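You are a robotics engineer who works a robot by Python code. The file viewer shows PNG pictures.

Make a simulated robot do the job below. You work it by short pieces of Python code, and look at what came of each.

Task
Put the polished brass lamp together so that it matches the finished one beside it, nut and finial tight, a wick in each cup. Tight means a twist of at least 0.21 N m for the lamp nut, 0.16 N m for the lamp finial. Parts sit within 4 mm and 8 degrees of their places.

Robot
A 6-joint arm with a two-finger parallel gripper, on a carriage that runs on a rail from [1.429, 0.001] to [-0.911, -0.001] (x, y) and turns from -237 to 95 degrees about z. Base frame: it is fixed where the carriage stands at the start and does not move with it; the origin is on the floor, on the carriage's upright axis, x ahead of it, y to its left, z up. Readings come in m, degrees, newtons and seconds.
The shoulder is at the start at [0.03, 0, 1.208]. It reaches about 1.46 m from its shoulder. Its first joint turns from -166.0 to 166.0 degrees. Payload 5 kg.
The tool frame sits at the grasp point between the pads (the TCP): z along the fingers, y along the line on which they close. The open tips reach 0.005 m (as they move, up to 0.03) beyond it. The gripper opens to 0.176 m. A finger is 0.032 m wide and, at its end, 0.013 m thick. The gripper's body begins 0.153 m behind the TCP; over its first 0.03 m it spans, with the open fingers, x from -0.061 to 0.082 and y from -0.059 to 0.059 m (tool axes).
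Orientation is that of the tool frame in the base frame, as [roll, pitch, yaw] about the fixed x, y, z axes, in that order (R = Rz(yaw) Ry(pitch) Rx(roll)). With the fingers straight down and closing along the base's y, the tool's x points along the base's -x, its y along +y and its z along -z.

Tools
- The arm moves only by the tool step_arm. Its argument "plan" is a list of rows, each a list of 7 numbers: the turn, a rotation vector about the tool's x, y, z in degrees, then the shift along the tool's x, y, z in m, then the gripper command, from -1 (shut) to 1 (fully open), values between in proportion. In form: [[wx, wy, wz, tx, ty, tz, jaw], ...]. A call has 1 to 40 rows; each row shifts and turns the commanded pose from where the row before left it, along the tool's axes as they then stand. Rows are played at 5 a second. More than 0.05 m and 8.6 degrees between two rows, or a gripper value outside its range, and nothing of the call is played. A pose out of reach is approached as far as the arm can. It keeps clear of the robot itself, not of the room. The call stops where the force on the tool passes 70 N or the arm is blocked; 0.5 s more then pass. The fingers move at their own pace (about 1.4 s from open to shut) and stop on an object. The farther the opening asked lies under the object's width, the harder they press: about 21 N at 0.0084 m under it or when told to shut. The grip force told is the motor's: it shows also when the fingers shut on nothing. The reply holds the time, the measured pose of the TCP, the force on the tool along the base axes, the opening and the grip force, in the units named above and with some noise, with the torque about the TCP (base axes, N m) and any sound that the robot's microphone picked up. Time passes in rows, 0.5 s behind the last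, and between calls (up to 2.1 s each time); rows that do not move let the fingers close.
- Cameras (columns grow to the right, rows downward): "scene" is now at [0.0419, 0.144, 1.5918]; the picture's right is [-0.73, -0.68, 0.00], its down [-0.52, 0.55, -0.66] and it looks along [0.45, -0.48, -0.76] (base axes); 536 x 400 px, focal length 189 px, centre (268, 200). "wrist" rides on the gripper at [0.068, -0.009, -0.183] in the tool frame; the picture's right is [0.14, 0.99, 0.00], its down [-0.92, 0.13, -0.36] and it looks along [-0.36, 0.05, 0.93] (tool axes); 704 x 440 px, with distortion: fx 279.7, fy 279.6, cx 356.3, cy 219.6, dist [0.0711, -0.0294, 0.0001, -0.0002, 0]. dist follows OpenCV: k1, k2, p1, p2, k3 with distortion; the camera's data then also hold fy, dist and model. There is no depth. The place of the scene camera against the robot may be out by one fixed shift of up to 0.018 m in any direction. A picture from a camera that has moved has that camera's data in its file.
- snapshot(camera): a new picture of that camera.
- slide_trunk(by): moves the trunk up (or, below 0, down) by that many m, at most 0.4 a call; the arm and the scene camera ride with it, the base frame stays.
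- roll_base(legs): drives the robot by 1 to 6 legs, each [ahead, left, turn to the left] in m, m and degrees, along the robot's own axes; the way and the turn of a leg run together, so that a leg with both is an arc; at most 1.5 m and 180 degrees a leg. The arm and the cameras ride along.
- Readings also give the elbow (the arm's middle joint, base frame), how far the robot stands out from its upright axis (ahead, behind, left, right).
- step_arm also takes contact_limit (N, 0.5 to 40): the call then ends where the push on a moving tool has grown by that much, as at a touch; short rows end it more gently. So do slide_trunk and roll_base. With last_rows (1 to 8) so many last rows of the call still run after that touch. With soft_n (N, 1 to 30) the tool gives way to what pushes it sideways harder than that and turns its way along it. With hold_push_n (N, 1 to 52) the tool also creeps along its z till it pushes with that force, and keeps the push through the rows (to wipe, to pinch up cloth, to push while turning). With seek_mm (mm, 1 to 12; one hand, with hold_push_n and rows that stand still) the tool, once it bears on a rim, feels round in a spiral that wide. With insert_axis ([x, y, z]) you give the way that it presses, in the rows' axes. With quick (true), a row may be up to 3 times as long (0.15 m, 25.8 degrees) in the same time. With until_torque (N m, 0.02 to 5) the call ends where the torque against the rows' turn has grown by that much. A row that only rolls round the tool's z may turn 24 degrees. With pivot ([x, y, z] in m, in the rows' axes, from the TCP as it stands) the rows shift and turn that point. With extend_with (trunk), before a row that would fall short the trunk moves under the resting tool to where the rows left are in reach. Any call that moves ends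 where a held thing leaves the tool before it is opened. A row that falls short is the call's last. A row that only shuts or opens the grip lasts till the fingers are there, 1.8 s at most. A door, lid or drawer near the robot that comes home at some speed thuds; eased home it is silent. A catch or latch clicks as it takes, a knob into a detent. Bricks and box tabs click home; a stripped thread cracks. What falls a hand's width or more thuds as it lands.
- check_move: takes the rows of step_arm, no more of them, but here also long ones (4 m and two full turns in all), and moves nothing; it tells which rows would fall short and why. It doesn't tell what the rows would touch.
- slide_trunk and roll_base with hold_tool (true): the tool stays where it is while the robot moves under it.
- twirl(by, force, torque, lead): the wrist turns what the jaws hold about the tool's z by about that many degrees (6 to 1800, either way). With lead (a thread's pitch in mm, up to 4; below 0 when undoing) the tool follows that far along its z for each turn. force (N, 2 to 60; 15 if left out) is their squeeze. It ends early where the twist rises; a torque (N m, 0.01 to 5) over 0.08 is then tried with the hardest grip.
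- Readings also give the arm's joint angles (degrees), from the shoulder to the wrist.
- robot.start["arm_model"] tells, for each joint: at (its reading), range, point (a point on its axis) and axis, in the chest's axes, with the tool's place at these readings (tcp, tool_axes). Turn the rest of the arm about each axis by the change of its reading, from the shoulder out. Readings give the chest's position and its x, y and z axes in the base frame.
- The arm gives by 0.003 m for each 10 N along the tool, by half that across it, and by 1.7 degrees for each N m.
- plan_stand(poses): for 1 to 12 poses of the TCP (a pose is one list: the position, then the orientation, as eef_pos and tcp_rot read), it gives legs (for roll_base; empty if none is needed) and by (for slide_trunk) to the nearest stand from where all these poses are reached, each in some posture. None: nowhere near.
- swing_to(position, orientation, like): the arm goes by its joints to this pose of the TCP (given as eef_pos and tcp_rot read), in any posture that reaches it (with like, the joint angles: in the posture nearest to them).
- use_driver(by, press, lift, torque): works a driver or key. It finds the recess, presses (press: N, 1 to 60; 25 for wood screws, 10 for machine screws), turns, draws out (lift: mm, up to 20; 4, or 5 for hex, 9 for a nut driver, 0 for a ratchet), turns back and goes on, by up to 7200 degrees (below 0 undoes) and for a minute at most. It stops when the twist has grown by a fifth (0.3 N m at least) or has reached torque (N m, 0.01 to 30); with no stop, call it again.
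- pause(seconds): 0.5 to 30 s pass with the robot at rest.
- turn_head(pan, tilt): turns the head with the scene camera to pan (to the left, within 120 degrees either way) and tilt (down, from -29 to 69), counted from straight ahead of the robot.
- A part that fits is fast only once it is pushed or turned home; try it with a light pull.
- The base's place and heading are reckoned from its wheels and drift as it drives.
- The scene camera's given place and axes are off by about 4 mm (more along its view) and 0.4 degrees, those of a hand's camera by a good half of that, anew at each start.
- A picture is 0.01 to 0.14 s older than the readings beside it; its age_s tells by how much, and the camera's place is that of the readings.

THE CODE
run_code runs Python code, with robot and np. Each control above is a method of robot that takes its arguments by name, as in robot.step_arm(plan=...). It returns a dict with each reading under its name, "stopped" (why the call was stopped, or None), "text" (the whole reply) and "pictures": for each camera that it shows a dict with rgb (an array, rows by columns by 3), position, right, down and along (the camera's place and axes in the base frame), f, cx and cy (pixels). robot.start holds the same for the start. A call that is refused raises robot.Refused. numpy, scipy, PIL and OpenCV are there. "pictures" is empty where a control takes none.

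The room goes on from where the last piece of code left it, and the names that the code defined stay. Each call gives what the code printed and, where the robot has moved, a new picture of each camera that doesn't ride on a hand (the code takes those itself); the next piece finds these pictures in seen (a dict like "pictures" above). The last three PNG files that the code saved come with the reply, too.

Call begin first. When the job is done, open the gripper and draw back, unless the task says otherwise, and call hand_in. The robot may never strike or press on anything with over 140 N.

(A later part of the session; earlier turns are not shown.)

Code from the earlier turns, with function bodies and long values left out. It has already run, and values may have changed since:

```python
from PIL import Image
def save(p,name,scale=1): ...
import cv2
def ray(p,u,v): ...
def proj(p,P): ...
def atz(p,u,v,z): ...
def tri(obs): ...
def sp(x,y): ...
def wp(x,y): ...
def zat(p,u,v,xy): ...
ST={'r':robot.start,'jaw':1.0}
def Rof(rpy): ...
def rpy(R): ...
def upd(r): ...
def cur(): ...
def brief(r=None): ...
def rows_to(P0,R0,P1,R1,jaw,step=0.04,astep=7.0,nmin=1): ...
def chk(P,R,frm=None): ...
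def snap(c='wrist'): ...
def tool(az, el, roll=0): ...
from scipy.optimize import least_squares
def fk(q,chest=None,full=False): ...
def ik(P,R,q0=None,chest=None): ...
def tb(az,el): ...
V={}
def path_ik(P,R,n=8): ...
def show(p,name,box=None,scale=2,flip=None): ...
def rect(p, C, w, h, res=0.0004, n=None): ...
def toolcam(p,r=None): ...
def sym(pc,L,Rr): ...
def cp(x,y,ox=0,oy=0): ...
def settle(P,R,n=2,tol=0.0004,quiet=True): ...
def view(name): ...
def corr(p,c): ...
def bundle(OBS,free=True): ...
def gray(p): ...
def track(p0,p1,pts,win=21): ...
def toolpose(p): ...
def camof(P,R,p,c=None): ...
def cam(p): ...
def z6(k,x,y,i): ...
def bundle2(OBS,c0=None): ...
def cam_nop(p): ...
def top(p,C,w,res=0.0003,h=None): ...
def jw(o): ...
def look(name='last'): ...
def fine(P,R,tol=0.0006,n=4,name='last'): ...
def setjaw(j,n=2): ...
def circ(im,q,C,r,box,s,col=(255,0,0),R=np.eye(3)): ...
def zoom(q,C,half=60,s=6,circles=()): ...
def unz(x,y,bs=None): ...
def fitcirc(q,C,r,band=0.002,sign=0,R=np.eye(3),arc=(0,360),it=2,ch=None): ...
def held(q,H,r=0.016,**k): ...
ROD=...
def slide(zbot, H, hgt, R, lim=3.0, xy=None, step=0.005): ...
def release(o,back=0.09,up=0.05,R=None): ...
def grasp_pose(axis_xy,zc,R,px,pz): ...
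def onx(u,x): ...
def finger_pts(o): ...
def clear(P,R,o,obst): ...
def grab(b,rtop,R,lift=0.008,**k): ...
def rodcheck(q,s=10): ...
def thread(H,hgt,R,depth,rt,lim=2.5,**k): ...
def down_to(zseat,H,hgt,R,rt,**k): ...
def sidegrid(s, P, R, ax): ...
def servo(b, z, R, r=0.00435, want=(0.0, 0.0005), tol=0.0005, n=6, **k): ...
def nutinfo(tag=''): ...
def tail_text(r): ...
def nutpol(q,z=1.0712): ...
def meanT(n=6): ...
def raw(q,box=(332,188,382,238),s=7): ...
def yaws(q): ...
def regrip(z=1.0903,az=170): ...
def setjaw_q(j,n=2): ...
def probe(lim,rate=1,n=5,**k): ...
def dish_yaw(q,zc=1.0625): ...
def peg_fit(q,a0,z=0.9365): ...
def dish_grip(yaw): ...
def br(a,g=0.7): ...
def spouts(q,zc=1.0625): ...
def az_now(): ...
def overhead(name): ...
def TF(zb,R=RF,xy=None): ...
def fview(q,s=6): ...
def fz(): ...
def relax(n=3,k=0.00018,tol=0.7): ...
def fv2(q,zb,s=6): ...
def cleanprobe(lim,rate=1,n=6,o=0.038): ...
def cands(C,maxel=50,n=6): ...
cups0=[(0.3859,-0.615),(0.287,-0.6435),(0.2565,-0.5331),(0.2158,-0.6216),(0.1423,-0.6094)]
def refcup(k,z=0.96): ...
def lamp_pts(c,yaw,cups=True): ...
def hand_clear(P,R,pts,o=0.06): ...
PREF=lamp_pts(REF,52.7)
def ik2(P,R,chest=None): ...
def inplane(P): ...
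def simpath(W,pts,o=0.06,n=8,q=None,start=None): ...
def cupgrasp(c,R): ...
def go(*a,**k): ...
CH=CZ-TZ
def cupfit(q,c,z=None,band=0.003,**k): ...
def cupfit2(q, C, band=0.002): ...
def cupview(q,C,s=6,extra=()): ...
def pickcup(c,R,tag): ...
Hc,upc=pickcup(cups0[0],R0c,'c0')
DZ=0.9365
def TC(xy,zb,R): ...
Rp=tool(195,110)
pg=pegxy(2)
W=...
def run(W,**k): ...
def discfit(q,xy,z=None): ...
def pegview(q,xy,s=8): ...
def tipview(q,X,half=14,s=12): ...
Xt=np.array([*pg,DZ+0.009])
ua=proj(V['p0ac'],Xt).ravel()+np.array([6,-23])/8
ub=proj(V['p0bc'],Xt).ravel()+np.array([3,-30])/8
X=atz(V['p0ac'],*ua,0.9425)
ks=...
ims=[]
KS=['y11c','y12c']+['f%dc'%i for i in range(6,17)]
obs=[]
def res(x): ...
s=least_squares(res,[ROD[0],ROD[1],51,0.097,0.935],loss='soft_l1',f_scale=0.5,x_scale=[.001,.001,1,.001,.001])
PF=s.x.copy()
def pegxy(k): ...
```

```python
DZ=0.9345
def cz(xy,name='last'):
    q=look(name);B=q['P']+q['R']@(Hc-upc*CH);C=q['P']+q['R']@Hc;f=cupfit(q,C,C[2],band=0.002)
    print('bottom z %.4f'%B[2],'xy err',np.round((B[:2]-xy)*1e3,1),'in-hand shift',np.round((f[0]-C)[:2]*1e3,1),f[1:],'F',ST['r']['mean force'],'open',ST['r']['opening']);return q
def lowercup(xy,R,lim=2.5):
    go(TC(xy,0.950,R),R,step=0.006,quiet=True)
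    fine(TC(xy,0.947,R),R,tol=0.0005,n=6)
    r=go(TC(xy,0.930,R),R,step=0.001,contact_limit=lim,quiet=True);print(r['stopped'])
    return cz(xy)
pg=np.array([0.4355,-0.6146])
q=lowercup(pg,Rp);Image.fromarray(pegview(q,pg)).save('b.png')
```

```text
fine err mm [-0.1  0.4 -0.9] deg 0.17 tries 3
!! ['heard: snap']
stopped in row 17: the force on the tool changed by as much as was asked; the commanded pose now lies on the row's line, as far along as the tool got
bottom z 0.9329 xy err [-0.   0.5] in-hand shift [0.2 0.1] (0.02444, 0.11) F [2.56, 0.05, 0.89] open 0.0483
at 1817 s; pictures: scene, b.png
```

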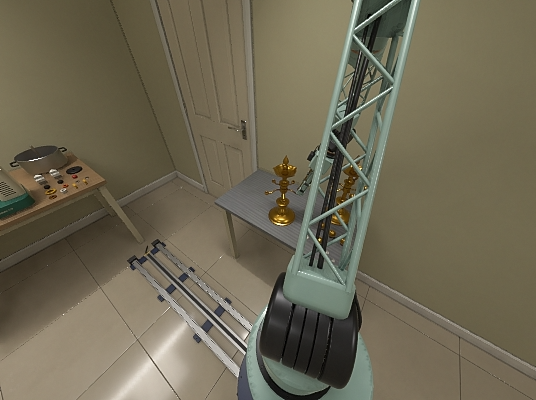

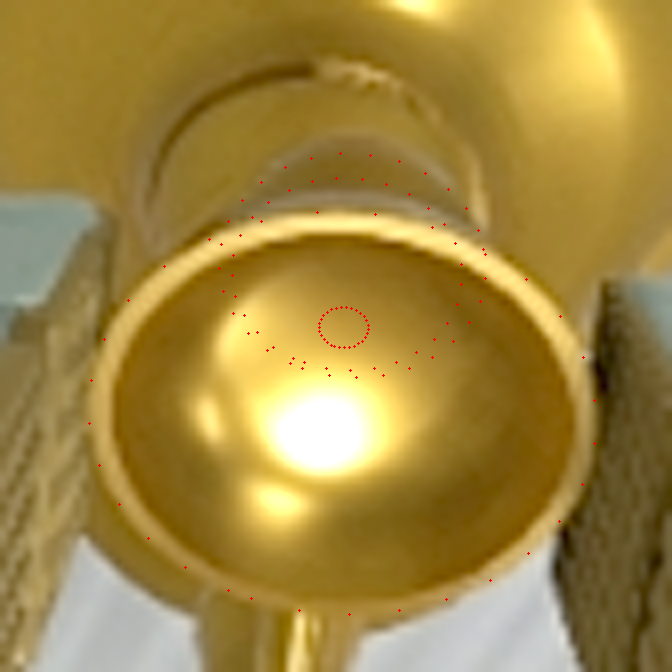

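```python
def pulltest(lim=4.5):
    relax();q=look();z0=q['P'][2];d=q['R'].T@np.array([0,0,0.0007])
    r=upd(robot.step_arm(plan=[[0,0,0,*map(float,d),ST['jaw']]]*7,contact_limit=lim));tail_text(r)
    q=look();print('rise mm',round((q['P'][2]-z0)*1e3,1),ST['r']['mean force']);return r
r=pulltest()
q=cz(pg)
```

```text
contact_force: [-1.4, -0.2, -0.4]|wrist_torque: [-0.05, -0.02, 0.02]|opening: 0.0483|grip_force: 20.1|joints allow a turn about the tool's z of: [110.0, -230.0]|stopped in row 4: the force on the tool changed by as much as was asked; the commanded pose now lies on the row's line, as far along as the tool got
rise mm -0.4 [-1.85, -0.47, -0.54]
bottom z 0.9324 xy err [ 0.1 -0. ] in-hand shift [0.1 0.2] (0.02427, 0.1) F [-2.99, -1.05, -0.82] open 0.0483
at 1823 s; pictures: scene
```

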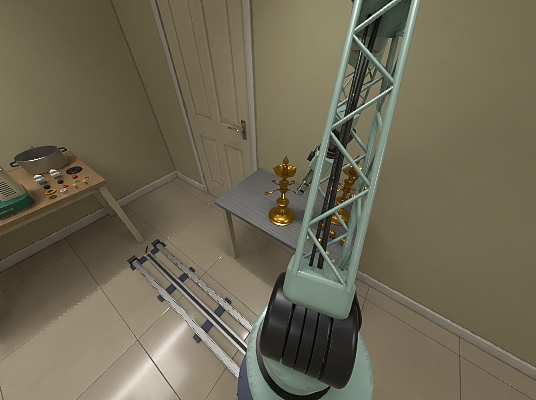

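```python
def letgo(o=0.06,back=0.07):
    setjaw_q(jw(o),2);P,R=cur()
    r=go(P-R[:,2]*0.025,R,step=0.006,contact_limit=3,quiet=True)
    if r['stopped']: print('STOP on retreat',r['stopped']);return False
    go(P-R[:,2]*back,R,step=0.015,quiet=True,tail=2);return True
letgo();q=look('k0');f=cupfit(q,pg,0.960);print(f)
Image.fromarray(cupview(q,f[0],7)).save('b.png')
DONE=[2];PW=lamp_pts(ROD,51.1,cups=DONE)
R1c=tool(100,110);G1=cupgrasp(cups0[1],R1c)
W=[(np.array([0.33,-0.60,1.03]),tool(190,110)),(np.array([0.30,-0.58,0.92]),tool(150,110)),(np.array([0.29,-0.60,0.85]),tool(115,110)),(G1-R1c[:,2]*0.04,R1c),(G1,R1c)]
simpath(W,np.vstack([PREF,PW]))
```

```text
(array([ 0.4361, -0.6149,  0.96  ]), 0.0244, 0.13)
[ 0.33 -0.6   1.03] q [  81.5   31.   122.1 -141.7  -33.5   55.1] minJ5 33.5 maxJ3 122.1 err 0 clear 0.040
[ 0.3  -0.58  0.92] q [ 81.7  37.6 136.2 -68.  -16.8  17.2] minJ5 16.8 maxJ3 136.2 err 0 clear 0.045
[ 0.29 -0.6   0.85] q [ 76.7  45.1 138.2 -10.1 -23.2  -1.7] minJ5 17.0 maxJ3 138.3 err 0 clear 0.070
[ 0.283 -0.625  0.799] q [ 74.9  50.7 134.8   4.1 -25.5   1.2] minJ5 23.6 maxJ3 137.9 err 0 clear 0.063
[ 0.286 -0.639  0.762] q [ 75.   54.7 132.2   3.8 -26.9   1.3] minJ5 25.7 maxJ3 134.5 err 0 clear 0.049
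at 1826 s; pictures: scene, b.png
```

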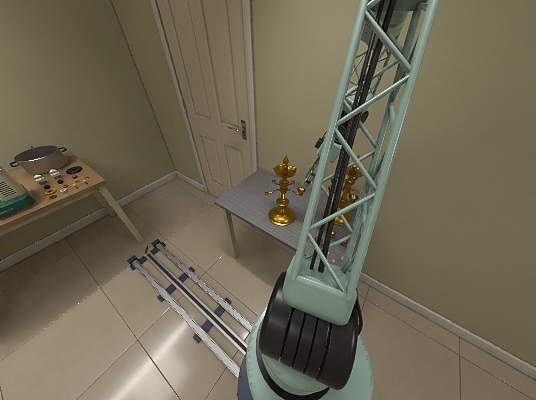

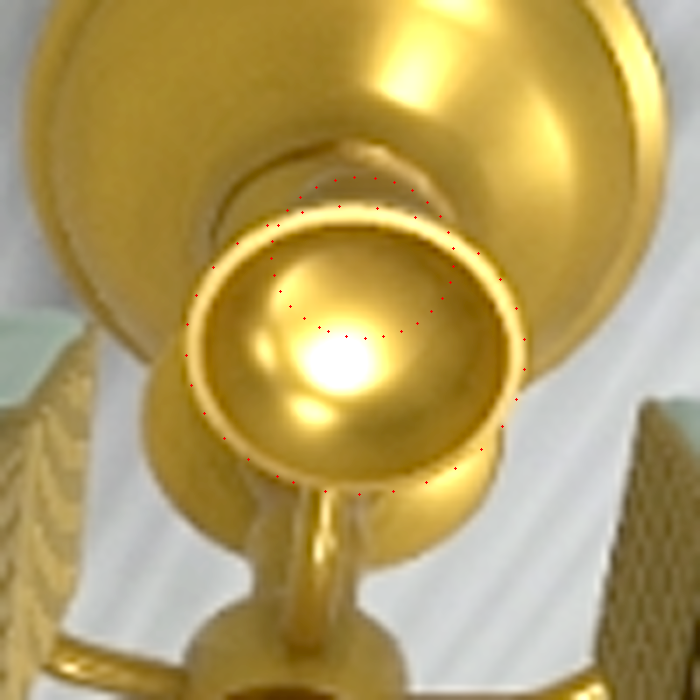

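```python
if run(W[:4]):
    upd(robot.pause(seconds=0.5))
    Hc,upc=pickcup(cups0[1],R1c,'c1')
    Rp=tool(51,110);pg=pegxy(0);P,_=cur()
    W=[(np.array([0.29,-0.61,0.84]),tool(90,110)),(np.array([0.31,-0.58,0.90]),tool(55,110)),(np.array([0.34,-0.53,1.04]),tool(51,110)),(np.array([0.50,-0.45,1.05]),Rp),(np.array([0.59,-0.48,1.04]),Rp),(TC(pg,DZ+0.04,Rp),Rp),(TC(pg,DZ,Rp),Rp)]
    simpath(W,np.vstack([PREF,PW]),0.05)
```

```text
fine err mm [-0.4 -0.7 -0.9] deg 0.15 tries 0
open (array([ 0.2875, -0.6427,  0.7475]), 0.02431, 0.07) H [-0.0002  0.0015  0.0141]
shut (array([ 0.2862, -0.6442,  0.7475]), 0.02432, 0.09) H [-0.0003  0.0007  0.0145] opening 0.048 [-0.13, 0.4, 0.05]
lifted shift [ 0.03 -0.03  0.  ] (0.02423, 0.15) 0.048 [0.21, -0.05, -0.44]
[ 0.29 -0.61  0.84] q [ 71.6  46.2 136.6  16.3 -22.7   2.3] minJ5 22.7 maxJ3 136.6 err 0 clear 0.059
[ 0.31 -0.58  0.9 ] q [ 62.7  40.1 133.9  78.7 -18.  -17.4] minJ5 17.9 maxJ3 136.6 err 0 clear 0.044
[ 0.34 -0.53  1.04] q [ 56.9  25.2 134.1 125.7 -23.6 -57.2] minJ5 17.9 maxJ3 134.6 err 0 clear 0.045
[ 0.5  -0.45  1.05] q [ 38.9  26.7 127.9 139.7 -31.9 -54.2] minJ5 24.5 maxJ3 133.7 err 0 clear 0.015
[ 0.59 -0.48  1.04] q [ 36.   32.2 117.  145.5 -37.1 -58.1] minJ5 32.5 maxJ3 126.6 err 0 clear 0.023
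[ 0.594 -0.508  1.015] q [ 37.7  35.1 114.9 144.3 -35.8 -58.4] minJ5 35.8 maxJ3 116.7 err 0 clear 0.033
[ 0.594 -0.508  0.975] q [ 37.7  38.2 115.7 140.8 -32.8 -54.3] minJ5 32.8 maxJ3 115.7 err 0 clear 0.009
at 1843 s; pictures: scene, b.png
```

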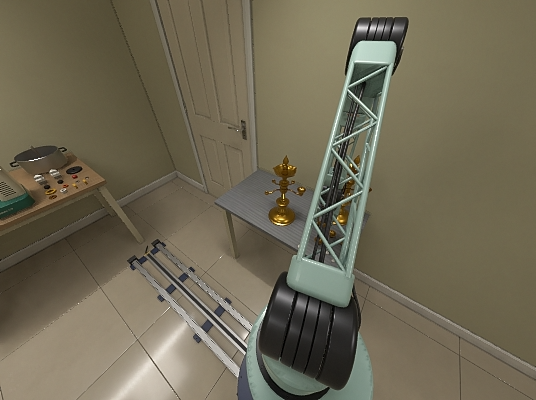

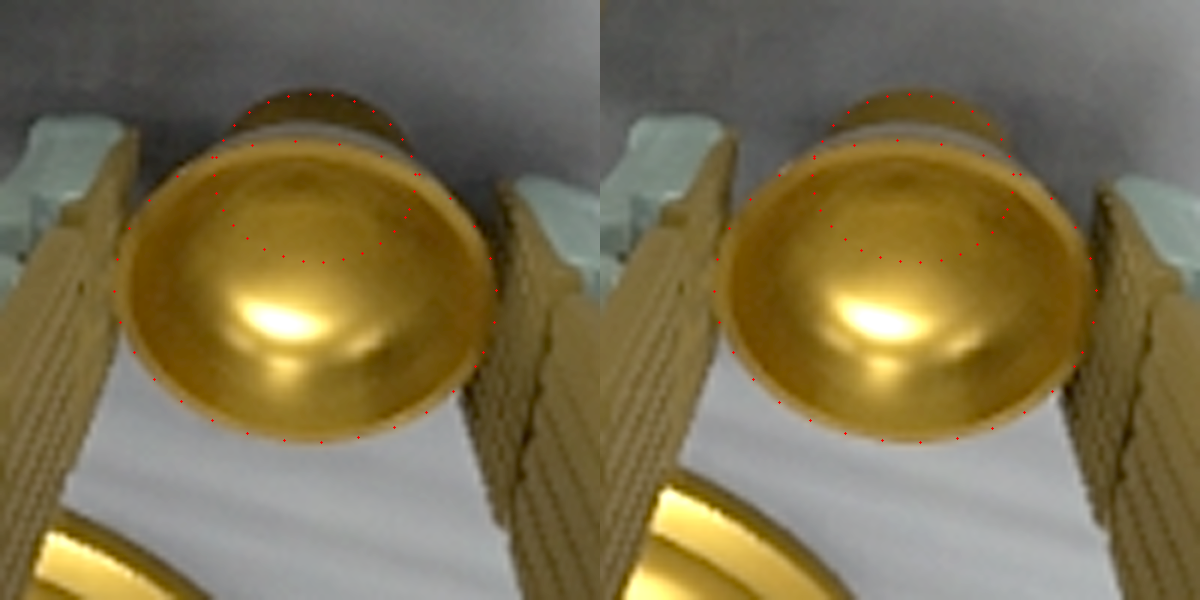

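```python
W=[(np.array([0.29,-0.61,0.84]),tool(90,110)),(np.array([0.31,-0.58,0.90]),tool(55,110)),(np.array([0.34,-0.48,1.05]),tool(51,110)),(np.array([0.52,-0.41,1.05]),Rp),(np.array([0.61,-0.46,1.05]),Rp),(TC(pg,DZ+0.04,Rp),Rp)]
simpath(W,np.vstack([PREF,PW]),0.05)
def pegview(q,xy,s=8):
    c=lambda z:np.array([xy[0],xy[1],z]);C=q['P']+q['R']@Hc
    return br(zoom(q,c(DZ+0.012),42,s,[(c(0.933),0.0118),(c(0.942),0.0022),(C,0.0242),(C-q['R']@upc*CH,0.014)]))
if run(W):
    upd(robot.pause(seconds=0.5));q=cz(pg,'p1')
    Image.fromarray(pegview(q,pg)).save('b.png')
```

```text
[ 0.29 -0.61  0.84] q [ 71.6  46.2 136.6  16.3 -22.7   2.3] minJ5 22.7 maxJ3 136.6 err 0 clear 0.059
[ 0.31 -0.58  0.9 ] q [ 62.7  40.1 133.9  78.7 -18.  -17.4] minJ5 17.9 maxJ3 136.6 err 0 clear 0.044
[ 0.34 -0.48  1.05] q [ 53.7  22.2 138.6 124.4 -23.6 -52.4] minJ5 18.0 maxJ3 138.6 err 0 clear 0.048
[ 0.52 -0.41  1.05] q [ 34.5  26.3 128.9 140.9 -32.7 -50.8] minJ5 24.7 maxJ3 137.8 err 0 clear 0.048
[ 0.61 -0.46  1.05] q [ 33.7  31.7 116.  147.2 -38.9 -57.7] minJ5 33.5 maxJ3 127.3 err 0 clear 0.058
[ 0.594 -0.508  1.015] q [ 37.7  35.1 114.9 144.3 -35.8 -58.4] minJ5 35.8 maxJ3 115.9 err 0 clear 0.033
bottom z 0.9735 xy err [-1.3 -0.9] in-hand shift [-0.2 -0.1] (0.02422, 0.28) F [-0.17, -0.11, -0.81] open 0.048
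at 1855 s; pictures: scene, b.png
```

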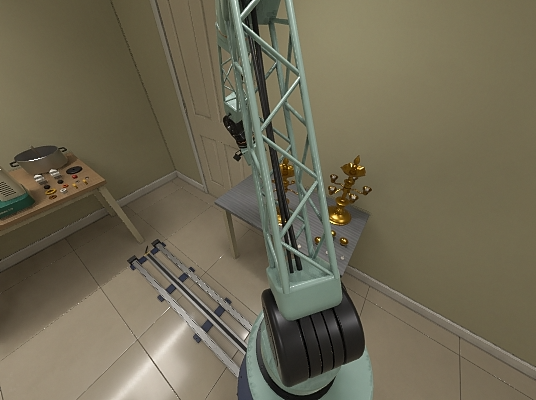

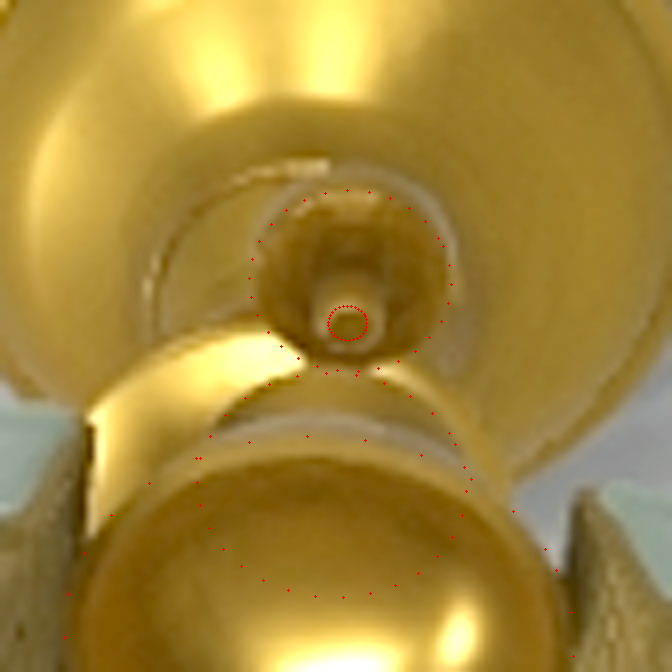

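```python
q=lowercup(pg,Rp);Image.fromarray(pegview(q,pg)).save('b.png')
```

```text
fine err mm [-0.2 -0.3  0.5] deg 0.2 tries 3
stopped in row 17: the force on the tool changed by as much as was asked; the commanded pose now lies on the row's line, as far along as the tool got
bottom z 0.9327 xy err [1.3 0.9] in-hand shift [-1.1 -0.3] (0.02557, 0.58) F [-0.48, 0.12, -0.05] open 0.048
at 1864 s; pictures: scene, b.png
```

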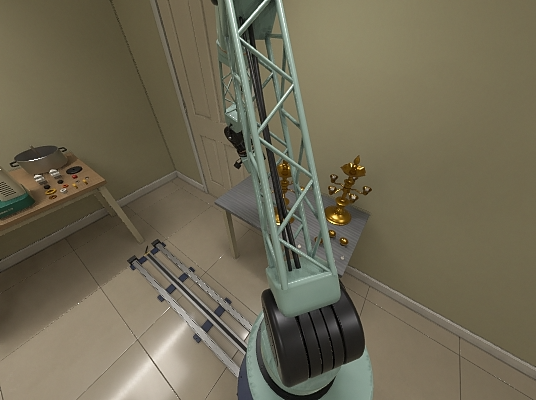

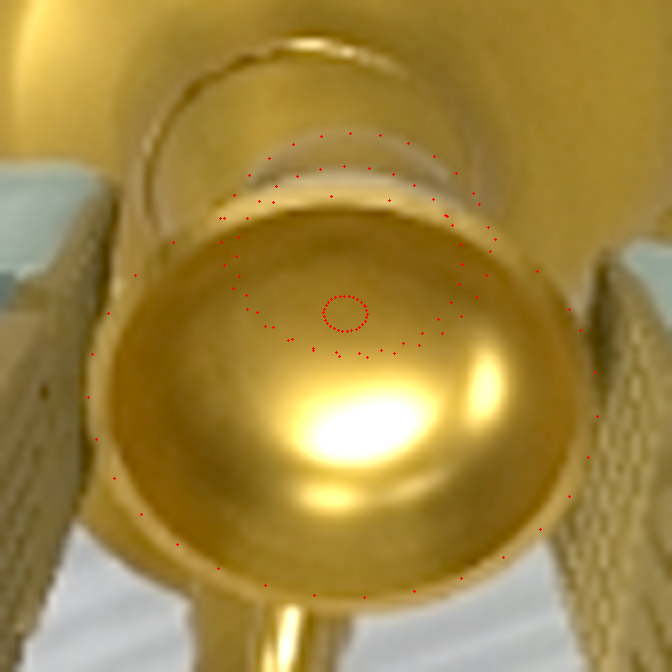

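```python
def presscup(lim=6,n=8):
    q=look();d=q['R'].T@np.array([0,0,-0.0006])
    r=upd(robot.step_arm(plan=[[0,0,0,*map(float,d),ST['jaw']]]*n,contact_limit=lim));tail_text(r);return r
r=presscup();q=cz(pg);Image.fromarray(pegview(q,pg)).save('b.png')
```

```text
contact_force: [-1.6, -2.0, 0.2]|wrist_torque: [0.02, 0.02, 0.03]|opening: 0.048|grip_force: 21.1|joints allow a turn about the tool's z of: [220.0, -120.0]|heard: snap|stopped in row 8: the force on the tool changed by as much as was asked; the commanded pose now lies on the row's line, as far along as the tool got
bottom z 0.9327 xy err [ 0.1 -1.7] in-hand shift [-0.6 -0.5] (0.02504, 0.29) F [-1.95, -2.19, -0.54] open 0.048
at 1867 s; pictures: scene, b.png
```

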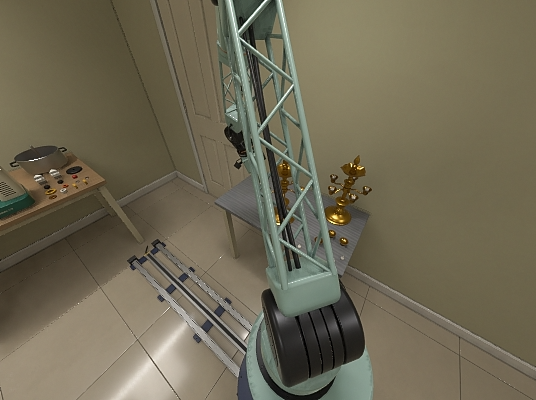

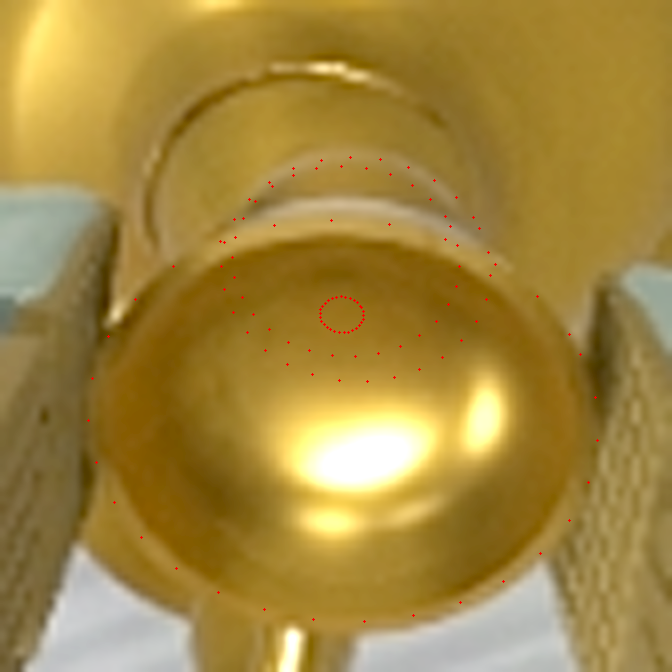

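```python
r=pulltest()
letgo();q=look('k1');f=cupfit(q,pg,0.960);print(f)
Image.fromarray(cupview(q,f[0],7)).save('b.png')
DONE=[2,0];PW=lamp_pts(ROD,51.1,cups=DONE)
for k,phis,q0 in ((4,(339,350,0,10),[40,40,0,110,150,-35,-10]),(3,(225,235,245,255),[65,40,0,100,-150,-40,10])):
    for ph in phis:
        R=tool(ph,110);P=TC(pegxy(k),DZ,R)
        print(k,ph,*ik(P,R,q0),round(min(hand_clear(P-R[:,2]*s,R,np.vstack([PREF,PW[PW[:,2]>0.965]]),0.06) for s in (0,0.03)),3),round(min(hand_clear(P+[0,0,s],R,np.vstack([PREF,PW[PW[:,2]>0.965]]),0.05) for s in (0.02,0.04)),3))
```

```text
contact_force: [-0.8, -1.5, -0.1]|wrist_torque: [0.11, 0.08, 0.01]|opening: 0.048|grip_force: 21.5|joints allow a turn about the tool's z of: [220.0, -120.0]|stopped in row 4: the force on the tool changed by as much as was asked; the commanded pose now lies on the row's line, as far along as the tool got
rise mm -0.6 [-0.44, -1.43, -0.1]
(array([ 0.5917, -0.5134,  0.96  ]), 0.02423, 0.2)
4 339 [ 45.5  50.4   0.   85.1 164.  -62.5 -15.9] 0.1075 0.042 0.033
4 350 [ 45.4  49.9   0.   86.1 164.  -61.  -26. ] 0.045 0.041 0.031
4 0 [ 45.3  49.1   0.   87.6 163.5 -58.7 -34.8] 0.0 0.036 0.027
4 10 [ 44.4  48.    0.   90.2 160.2 -55.3 -41.2] 0.0 0.029 0.02
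3 225 [  67.7   46.4    0.    94.4 -155.6  -49.9   49.8] 0.0 0.018 0.009
3 235 [  67.    47.5    0.    91.5 -158.9  -53.8   43.6] 0.0 0.027 0.018
3 245 [  66.2   48.6    0.    88.8 -162.2  -57.4   37.2] 0.0 0.035 0.025
3 255 [  65.6   49.5    0.    86.8 -164.   -60.1   29.6] 0.0233 0.04 0.03
at 1876 s; pictures: scene, b.png
```

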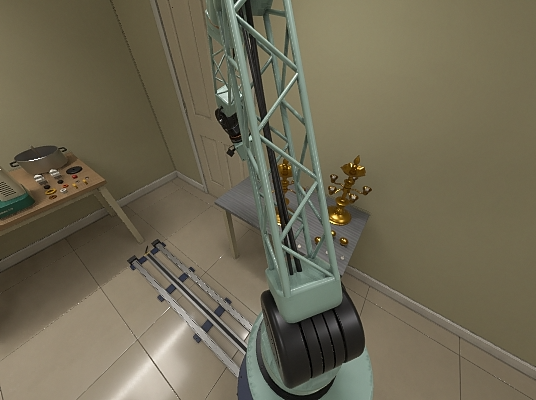

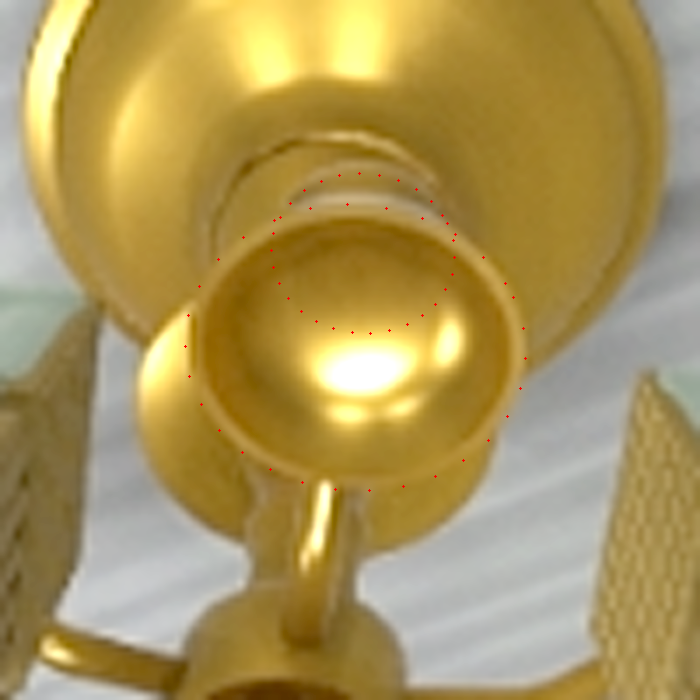

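```python
R3c=tool(95,110);G3=cupgrasp(cups0[3],R3c)
W=[(np.array([0.61,-0.45,1.05]),Rp),(np.array([0.52,-0.41,1.05]),Rp),(np.array([0.34,-0.48,1.05]),tool(51,110)),(np.array([0.28,-0.58,0.90]),tool(55,110)),(np.array([0.23,-0.60,0.84]),tool(90,110)),(G3-R3c[:,2]*0.04,R3c),(G3,R3c)]
simpath(W,np.vstack([PREF,PW]))
if run(W[:6]):
    upd(robot.pause(seconds=0.5))
    Hc,upc=pickcup(cups0[3],R3c,'c3')
    Rp=tool(10,110);pg=pegxy(4)
    W=[(np.array([0.225,-0.60,0.84]),tool(90,110)),(np.array([0.29,-0.57,0.90]),tool(55,110)),(np.array([0.34,-0.48,1.05]),tool(51,110)),(np.array([0.52,-0.41,1.06]),tool(45,110)),(np.array([0.69,-0.46,1.05]),tool(30,110)),(np.array([0.69,-0.61,1.03]),tool(15,110)),(TC(pg,DZ+0.04,Rp),Rp),(TC(pg,DZ,Rp),Rp)]
    simpath(W,np.vstack([PREF,PW]),0.05)
```

```text
[ 0.61 -0.45  1.05] q [ 32.9  31.4 116.7 147.1 -38.8 -56.8] minJ5 38.5 maxJ3 116.7 err 0 clear 0.039
[ 0.52 -0.41  1.05] q [ 34.5  26.3 128.9 140.9 -32.7 -50.8] minJ5 32.7 maxJ3 128.9 err 0 clear 0.054
[ 0.34 -0.48  1.05] q [ 53.7  22.2 138.6 124.4 -23.6 -52.4] minJ5 23.6 maxJ3 138.6 err 0 clear 0.044
[ 0.28 -0.58  0.9 ] q [ 65.6  39.8 135.5  71.7 -18.1 -12.9] minJ5 17.9 maxJ3 138.7 err 0 clear 0.065
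[ 0.23 -0.6   0.84] q [ 77.8  46.2 139.7   9.6 -25.8   2.9] minJ5 18.4 maxJ3 139.7 err 0 clear 0.072
[ 0.214 -0.603  0.799] q [ 80.8  50.9 139.1   2.9 -30.    1.4] minJ5 26.3 maxJ3 139.7 err 0 clear 0.085
[ 0.215 -0.617  0.762] q [ 80.9  54.9 136.5   2.7 -31.4   1.5] minJ5 30.2 maxJ3 138.8 err 0 clear 0.079
fine err mm [ 0.4  0.1 -0.2] deg 0.11 tries 1
open (array([ 0.2166, -0.62  ,  0.7475]), 0.02419, 0.07) H [-0.0001  0.0003  0.0148]
shut (array([ 0.2159, -0.6198,  0.7475]), 0.0241, 0.08) H [-0.      0.0005  0.0143] opening 0.0479 [0.38, 0.04, -0.36]
lifted shift [ 0.06 -0.04  0.  ] (0.0241, 0.11) 0.0479 [0.03, -0.22, -1.39]
[ 0.225 -0.6    0.84 ] q [ 78.3  46.2 139.8   9.1 -25.9   2.8] minJ5 25.9 maxJ3 139.8 err 0 clear 0.077
[ 0.29 -0.57  0.9 ] q [ 64.2  39.7 136.1  71.7 -18.3 -11.5] minJ5 18.3 maxJ3 139.9 err 0 clear 0.066
[ 0.34 -0.48  1.05] q [ 53.7  22.2 138.6 124.4 -23.6 -52.4] minJ5 18.0 maxJ3 138.7 err 0 clear 0.067
[ 0.52 -0.41  1.06] q [ 34.6  26.  127.1 144.9 -35.9 -49.4] minJ5 25.0 maxJ3 137.6 err 0 clear 0.047
[ 0.69 -0.46  1.05] q [ 31.2  38.1 101.4 157.8 -52.6 -45.8] minJ5 37.8 maxJ3 124.1 err 0 clear 0.057
[ 0.69 -0.61  1.03] q [ 40.6  47.   84.1 161.3 -61.8 -44.9] minJ5 53.5 maxJ3 99.5 err 0 clear 0.061
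[ 0.627 -0.623  1.015] q [ 44.4  45.7  89.5 160.9 -58.3 -42.4] minJ5 58.3 maxJ3 89.5 err 0 clear 0.019
[ 0.627 -0.623  0.975] q [ 44.4  48.   90.2 160.2 -55.3 -41.2] minJ5 55.3 maxJ3 90.2 err 0 clear 0.009
at 1896 s; pictures: scene, b.png
```

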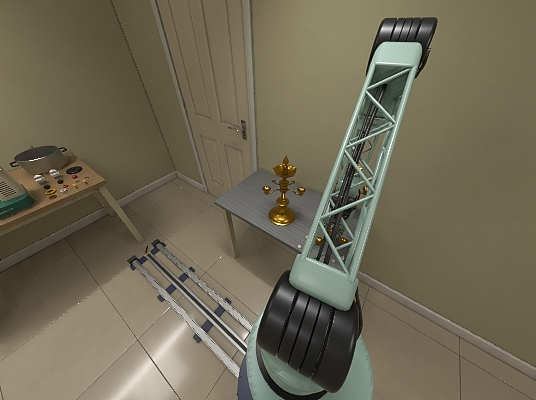

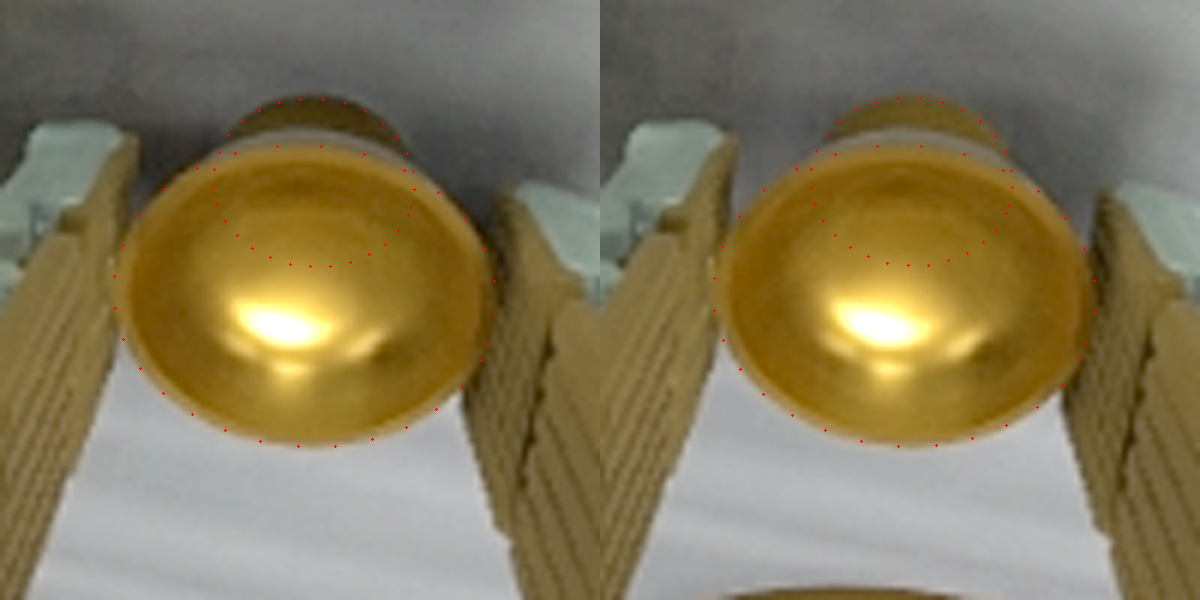

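```python
Rp=tool(8,110);W[6]=(TC(pg,DZ+0.037,Rp),Rp)
if run(W[:7]):
    upd(robot.pause(seconds=0.5));q=cz(pg,'p2');brief(ST['r'])
    Image.fromarray(pegview(q,pg)).save('b.png');show(q,'a.png',scale=1.3)
```

```text
bottom z 0.9706 xy err [ 1.1 -1.4] in-hand shift [-0.3 -0.1] (0.02412, 0.14) F [0.35, 0.36, -0.96] open 0.0479
pos [0.62801, -0.62396, 1.01123] rot [179.777, 20.414, 8.265] F [-0.2, -1.3, -0.5] T [0.01, -0.01, 0.02] open 0.0479 grip 20.2 J [45.2, 46.3, 0.0, 88.7, 160.9, -58.9, -40.8] stop None
at 1911 s; pictures: scene, b.png, a.png
```

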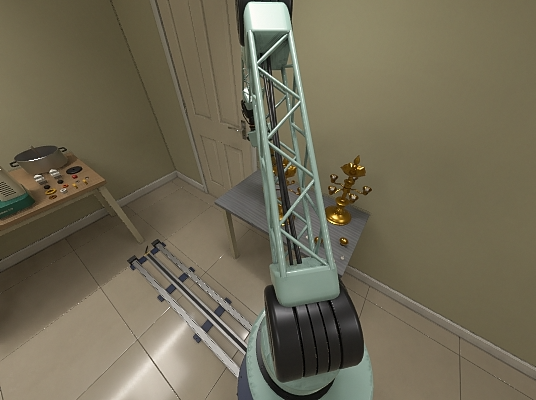

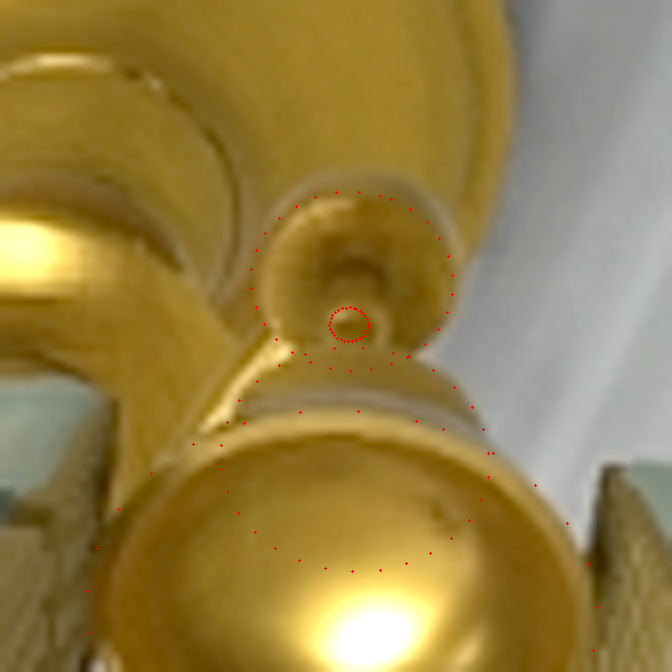

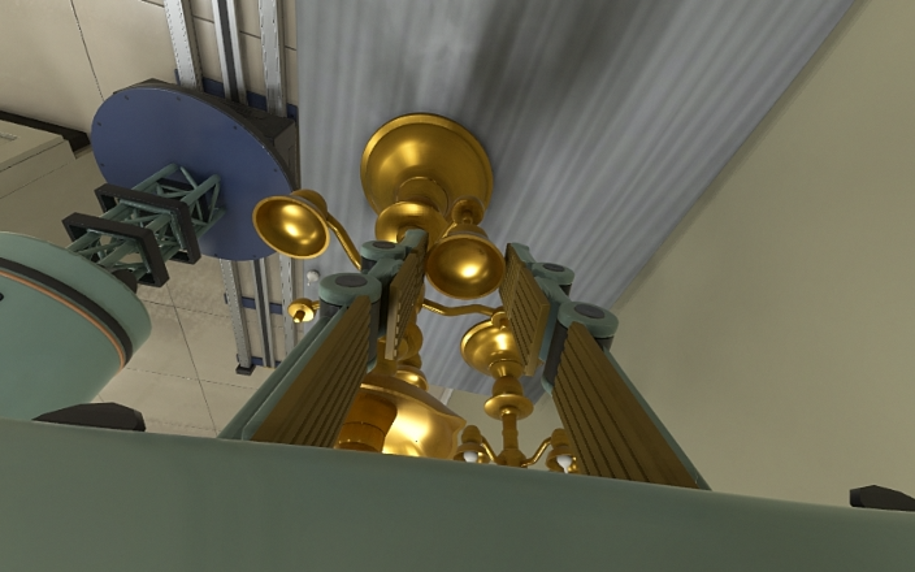

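```python
def lowercup(xy,R,lim=2.5):
    go(TC(xy,0.950,R),R,step=0.006,quiet=True)
    fine(TC(xy,0.947,R),R,tol=0.0005,n=6)
    r=go(TC(xy,0.930,R),R,step=0.001,contact_limit=lim,quiet=True);print(r['stopped']);snap='snap' in r['text']
    q=cz(xy);zb=(q['P']+q['R']@(Hc-upc*CH))[2]
    if not snap and zb<0.9365:
        r=presscup();snap='snap' in r['text'];q=cz(xy)
    return q,snap
pg=pg+0.0004*Rp[:2,1]
q,sn=lowercup(pg,Rp);print(sn);Image.fromarray(pegview(q,pg)).save('b.png')
```

```text
fine err mm [-0.2  0.   0.2] deg 0.11 tries 2
!! ['heard: snap']
stopped in row 18: the force on the tool changed by as much as was asked; the commanded pose now lies on the row's line, as far along as the tool got
bottom z 0.9325 xy err [-2.1 -0.7] in-hand shift [-0.2  0. ] (0.0241, 0.1) F [1.25, -1.59, 0.56] open 0.0479
True
at 1919 s; pictures: scene, b.png
```

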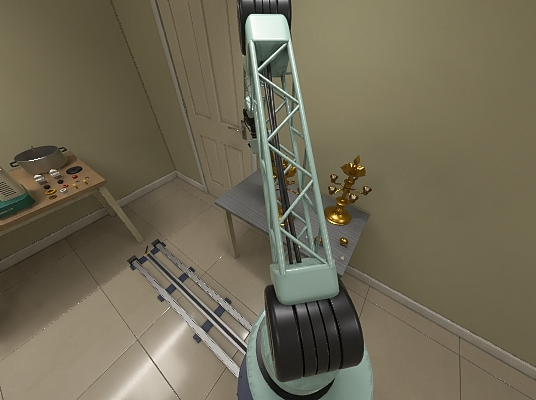

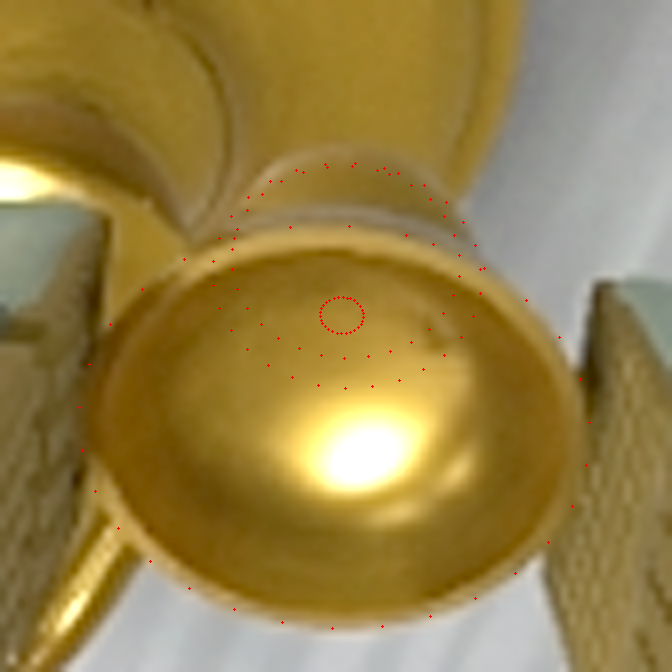

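```python
letgo(0.058,0.05);q=look('k2');f=cupfit(q,pg,0.960);print(f,pegxy(4))
DONE=[2,0,4];PW=lamp_pts(ROD,51.1,cups=DONE)
R4c=tool(100,110);G4=cupgrasp(cups0[4],R4c)
W=[(np.array([0.69,-0.61,1.04]),tool(15,110)),(np.array([0.69,-0.46,1.05]),tool(30,110)),(np.array([0.52,-0.41,1.06]),tool(45,110)),(np.array([0.34,-0.48,1.05]),tool(51,110)),(np.array([0.26,-0.58,0.90]),tool(55,110)),(np.array([0.16,-0.59,0.84]),tool(95,110)),(G4-R4c[:,2]*0.04,R4c),(G4,R4c)]
simpath(W,np.vstack([PREF,PW]))
if run(W[:7]):
    upd(robot.pause(seconds=0.5))
    Hc,upc=pickcup(cups0[4],R4c,'c4')
    Rp=tool(240,110);pg=pegxy(3)
    W=[(np.array([0.16,-0.59,0.84]),tool(100,110)),(np.array([0.28,-0.57,0.90]),tool(150,110)),(np.array([0.32,-0.58,1.06]),tool(185,110)),(np.array([0.33,-0.58,1.25]),tool(200,110)),(np.array([0.50,-0.75,1.25]),tool(225,110)),(np.array([0.50,-0.74,1.06]),tool(236,110)),(TC(pg,DZ+0.037,Rp),Rp),(TC(pg,DZ,Rp),Rp)]
    simpath(W,np.vstack([PREF,PW]),0.05)
```

```text
(array([ 0.6212, -0.6247,  0.96  ]), 0.02412, 0.07) [ 0.622  -0.6242]
[ 0.69 -0.61  1.04] q [ 40.7  46.5  83.8 161.5 -62.6 -45.2] minJ5 60.7 maxJ3 86.8 err 0 clear 0.018
[ 0.69 -0.46  1.05] q [ 31.2  38.1 101.4 157.8 -52.6 -45.8] minJ5 52.6 maxJ3 101.4 err 0 clear 0.062
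[ 0.52 -0.41  1.06] q [ 34.6  26.  127.1 144.9 -35.9 -49.4] minJ5 35.9 maxJ3 127.1 err 0 clear 0.054
[ 0.34 -0.48  1.05] q [ 53.7  22.2 138.6 124.4 -23.6 -52.4] minJ5 23.6 maxJ3 138.6 err 0 clear 0.042
[ 0.26 -0.58  0.9 ] q [ 67.6  39.7 136.5  67.1 -18.2 -10.3] minJ5 17.8 maxJ3 138.9 err 0 clear 0.075
[ 0.16 -0.59  0.84] q [ 87.   46.3 142.1  -1.4 -28.4  -0.6] minJ5 18.9 maxJ3 142.2 err 0 clear 0.087
[ 0.139 -0.591  0.799] q [ 90.7  51.1 141.1  -6.9 -32.1  -4.3] minJ5 28.9 maxJ3 142.0 err 0 clear 0.106
[ 0.141 -0.604  0.762] q [ 90.4  55.2 138.5  -6.4 -33.5  -4.4] minJ5 32.3 maxJ3 140.8 err 0 clear 0.100
fine err mm [-0.2 -0.7 -0.8] deg 0.18 tries 2
open (array([ 0.1439, -0.6094,  0.7475]), 0.02421, 0.08) H [-0.0005  0.0008  0.0143]
shut (array([ 0.1435, -0.6095,  0.7475]), 0.02417, 0.1) H [-0.0005  0.0005  0.0144] opening 0.0483 [-0.08, -0.2, -0.39]
lifted shift [-0.06 -0.04  0.  ] (0.02413, 0.1) 0.0483 [0.0, 0.23, -0.86]
[ 0.16 -0.59  0.84] q [ 88.2  46.2 142.   -5.9 -28.2  -2.5] minJ5 28.2 maxJ3 142.0 err 0 clear 0.097
[ 0.28 -0.57  0.9 ] q [ 83.7  39.5 137.8 -60.2 -18.5   6.9] minJ5 18.5 maxJ3 142.1 err 0 clear 0.084
[ 0.32 -0.58  1.06] q [  82.1   26.9  125.1 -141.3  -33.1   59.2] minJ5 17.6 maxJ3 136.6 err 0 clear 0.064
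[ 0.33 -0.58  1.25] q [  81.    16.5  111.6 -156.7  -58.1   65.5] minJ5 36.0 maxJ3 123.7 err 0 clear 0.109
[ 0.5  -0.75  1.25] q [  70.5   37.1   75.1 -161.5  -77.4   59. ] minJ5 59.8 maxJ3 107.9 err 0 clear 0.130
[ 0.5  -0.74  1.06] q [  69.5   45.5   83.2 -162.   -64.4   44.8] minJ5 64.4 maxJ3 83.2 err 0 clear 0.048
[ 0.523 -0.692  1.012] q [  66.6   45.9   89.4 -161.2  -58.3   41.5] minJ5 58.3 maxJ3 89.4 err 0 clear 0.023
[ 0.523 -0.692  0.975] q [  66.6   48.1   90.1 -160.6  -55.6   40.4] minJ5 55.6 maxJ3 90.1 err 0 clear 0.009
at 1947 s; pictures: scene, b.png
```

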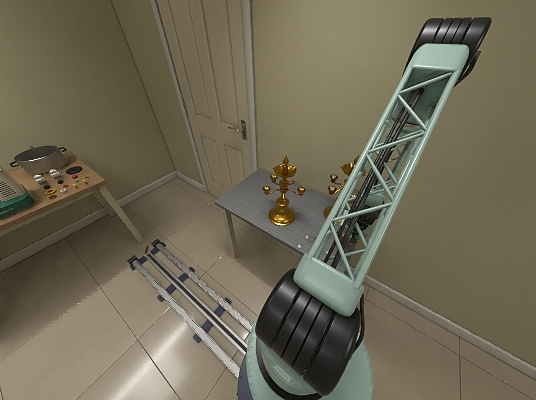

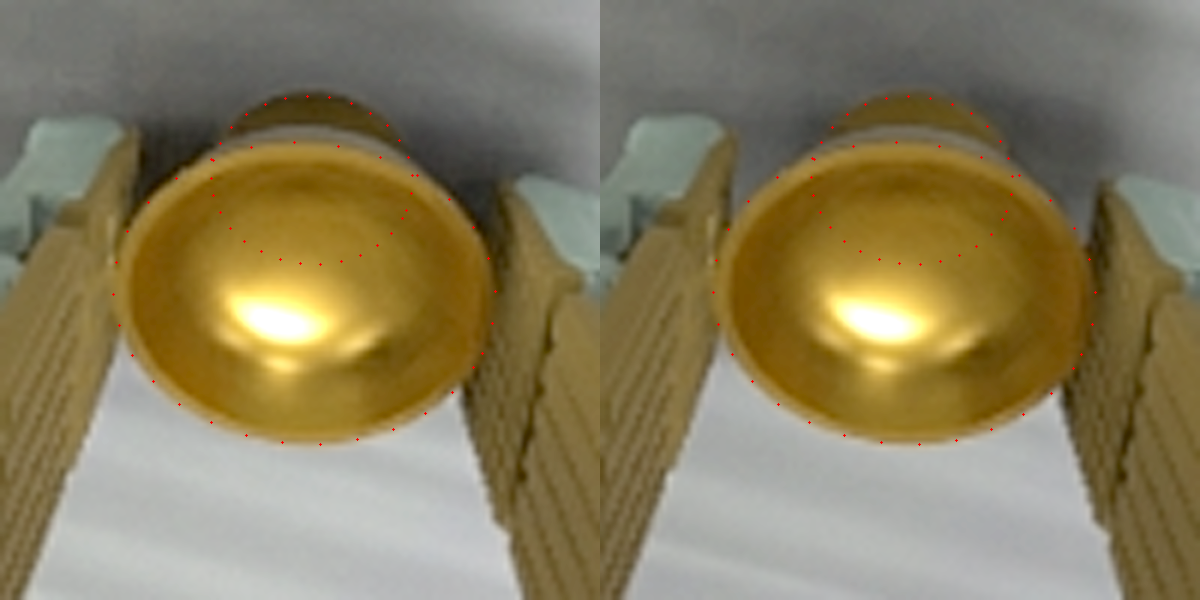

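```python
def wristy(P,R):
    q,e=ik(np.array(P),R,[68,45,0,88,-160,-58,42]);return np.round(fk(q,full=True)[2][5],3)
W=[(np.array([0.16,-0.59,0.84]),tool(100,110)),(np.array([0.28,-0.57,0.90]),tool(150,110)),(np.array([0.32,-0.58,1.06]),tool(185,110)),(np.array([0.33,-0.58,1.24]),tool(200,110)),(np.array([0.49,-0.705,1.24]),tool(225,110)),(np.array([0.497,-0.71,1.10]),tool(232,110)),(np.array([0.515,-0.705,1.04]),tool(238,110)),(TC(pg,DZ+0.037,Rp),Rp),(TC(pg,DZ,Rp),Rp)]
simpath(W,np.vstack([PREF,PW]),0.05)
for P,R in W[4:]: print(wristy(P,R))
if run(W[:5]):
    print(ST['r']['stands out'])
```

```text
[ 0.16 -0.59  0.84] q [ 88.2  46.2 142.   -5.9 -28.2  -2.5] minJ5 28.2 maxJ3 142.0 err 0 clear 0.097
[ 0.28 -0.57  0.9 ] q [ 83.7  39.5 137.8 -60.2 -18.5   6.9] minJ5 18.5 maxJ3 142.1 err 0 clear 0.084
[ 0.32 -0.58  1.06] q [  82.1   26.9  125.1 -141.3  -33.1   59.2] minJ5 17.6 maxJ3 136.6 err 0 clear 0.064
[ 0.33 -0.58  1.24] q [  81.    17.   112.3 -156.4  -57.    64.9] minJ5 35.9 maxJ3 123.8 err 0 clear 0.108
[ 0.49  -0.705  1.24 ] q [  70.1   33.4   83.5 -161.1  -72.8   57.7] minJ5 58.5 maxJ3 109.2 err 0 clear 0.108
[ 0.497 -0.71   1.1  ] q [  69.3   40.8   87.8 -160.9  -63.5   48.3] minJ5 63.5 maxJ3 87.8 err 0 clear 0.026
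[ 0.515 -0.705  1.04 ] q [  67.6   44.7   87.8 -161.4  -60.7   43.3] minJ5 60.7 maxJ3 87.9 err 0 clear 0.019
[ 0.523 -0.692  1.012] q [  66.6   45.9   89.4 -161.2  -58.3   41.5] minJ5 58.3 maxJ3 89.4 err 0 clear 0.023
[ 0.523 -0.692  0.975] q [  66.6   48.1   90.1 -160.6  -55.6   40.4] minJ5 55.6 maxJ3 90.1 err 0 clear 0.009
[ 0.409 -0.786  1.553]
[ 0.427 -0.8    1.412]
[ 0.455 -0.802  1.354]
[ 0.467 -0.791  1.325]
[ 0.467 -0.791  1.288]
[1.566, 1.237, 0.339, 0.852]
at 1959 s; pictures: scene
```

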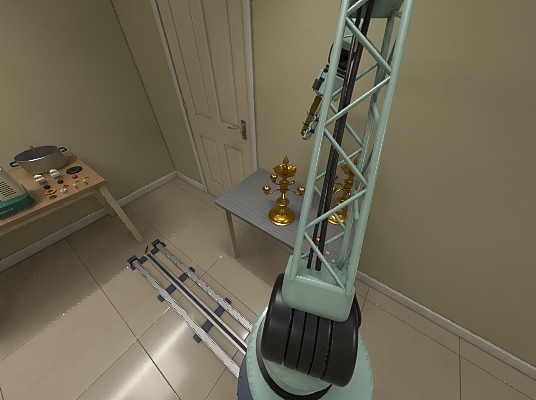

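```python
if run(W[5:8],step=0.012):
    upd(robot.pause(seconds=0.5));q=cz(pg,'p3');brief(ST['r']);print(ST['r']['stands out'])
    Image.fromarray(pegview(q,pg)).save('b.png')
```

```text
bottom z 0.9730 xy err [-0.   1.2] in-hand shift [0.1 0.3] (0.02438, 0.09) F [0.09, 0.1, -1.17] open 0.0483
pos [0.52321, -0.69103, 1.01349] rot [179.827, 19.977, -120.002] F [-0.6, 0.3, -1.0] T [0.01, 0.0, -0.03] open 0.0483 grip 20.4 J [67.3, 45.9, 0.0, 89.3, -161.5, -58.6, 41.8] stop None 
[1.566, 1.237, 0.339, 0.858]
at 1965 s; pictures: scene, b.png
```

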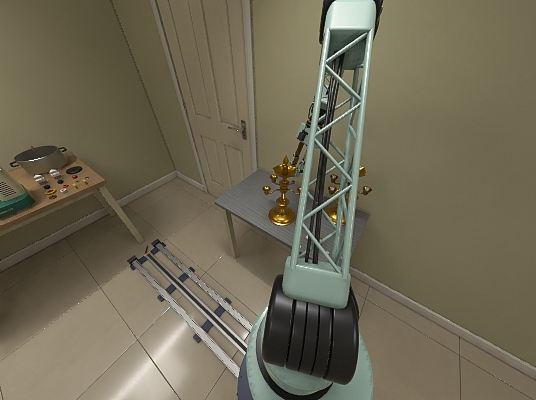

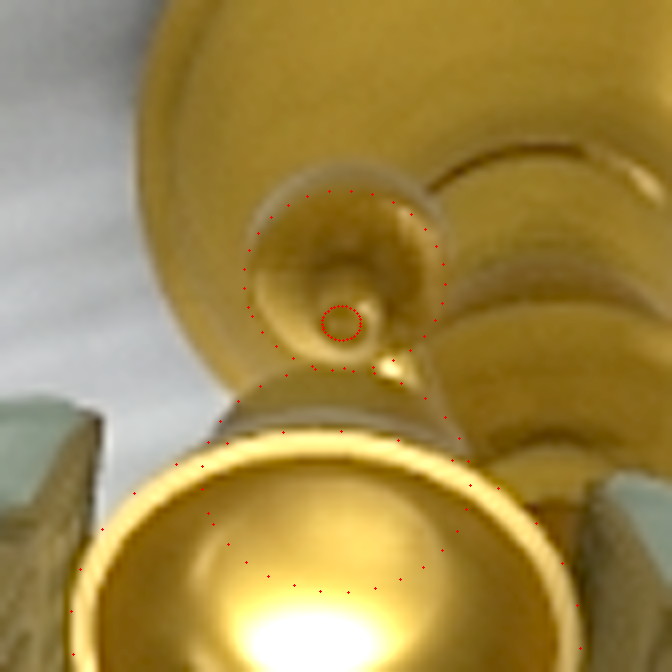

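```python
pg=pg+0.0003*Rp[:2,1]+0.0002*Rp[:2,0]
q,sn=lowercup(pg,Rp);print(sn);a=pegview(q,pg)
if sn:
    letgo(0.058,0.05);q=look('k3');f=cupfit(q,pg,0.960);print(f,pegxy(3))
Image.fromarray(a).save('b.png')
```

```text
fine err mm [0.1 0.3 0.3] deg 0.39 tries 3
stopped in row 9: the force on the tool changed by as much as was asked; the commanded pose now lies on the row's line, as far along as the tool got
bottom z 0.9410 xy err [0.1 0.5] in-hand shift [0.1 0.4] (0.02442, 0.09) F [-0.21, 0.43, -0.49] open 0.0483
False
at 1973 s; pictures: scene, b.png
```

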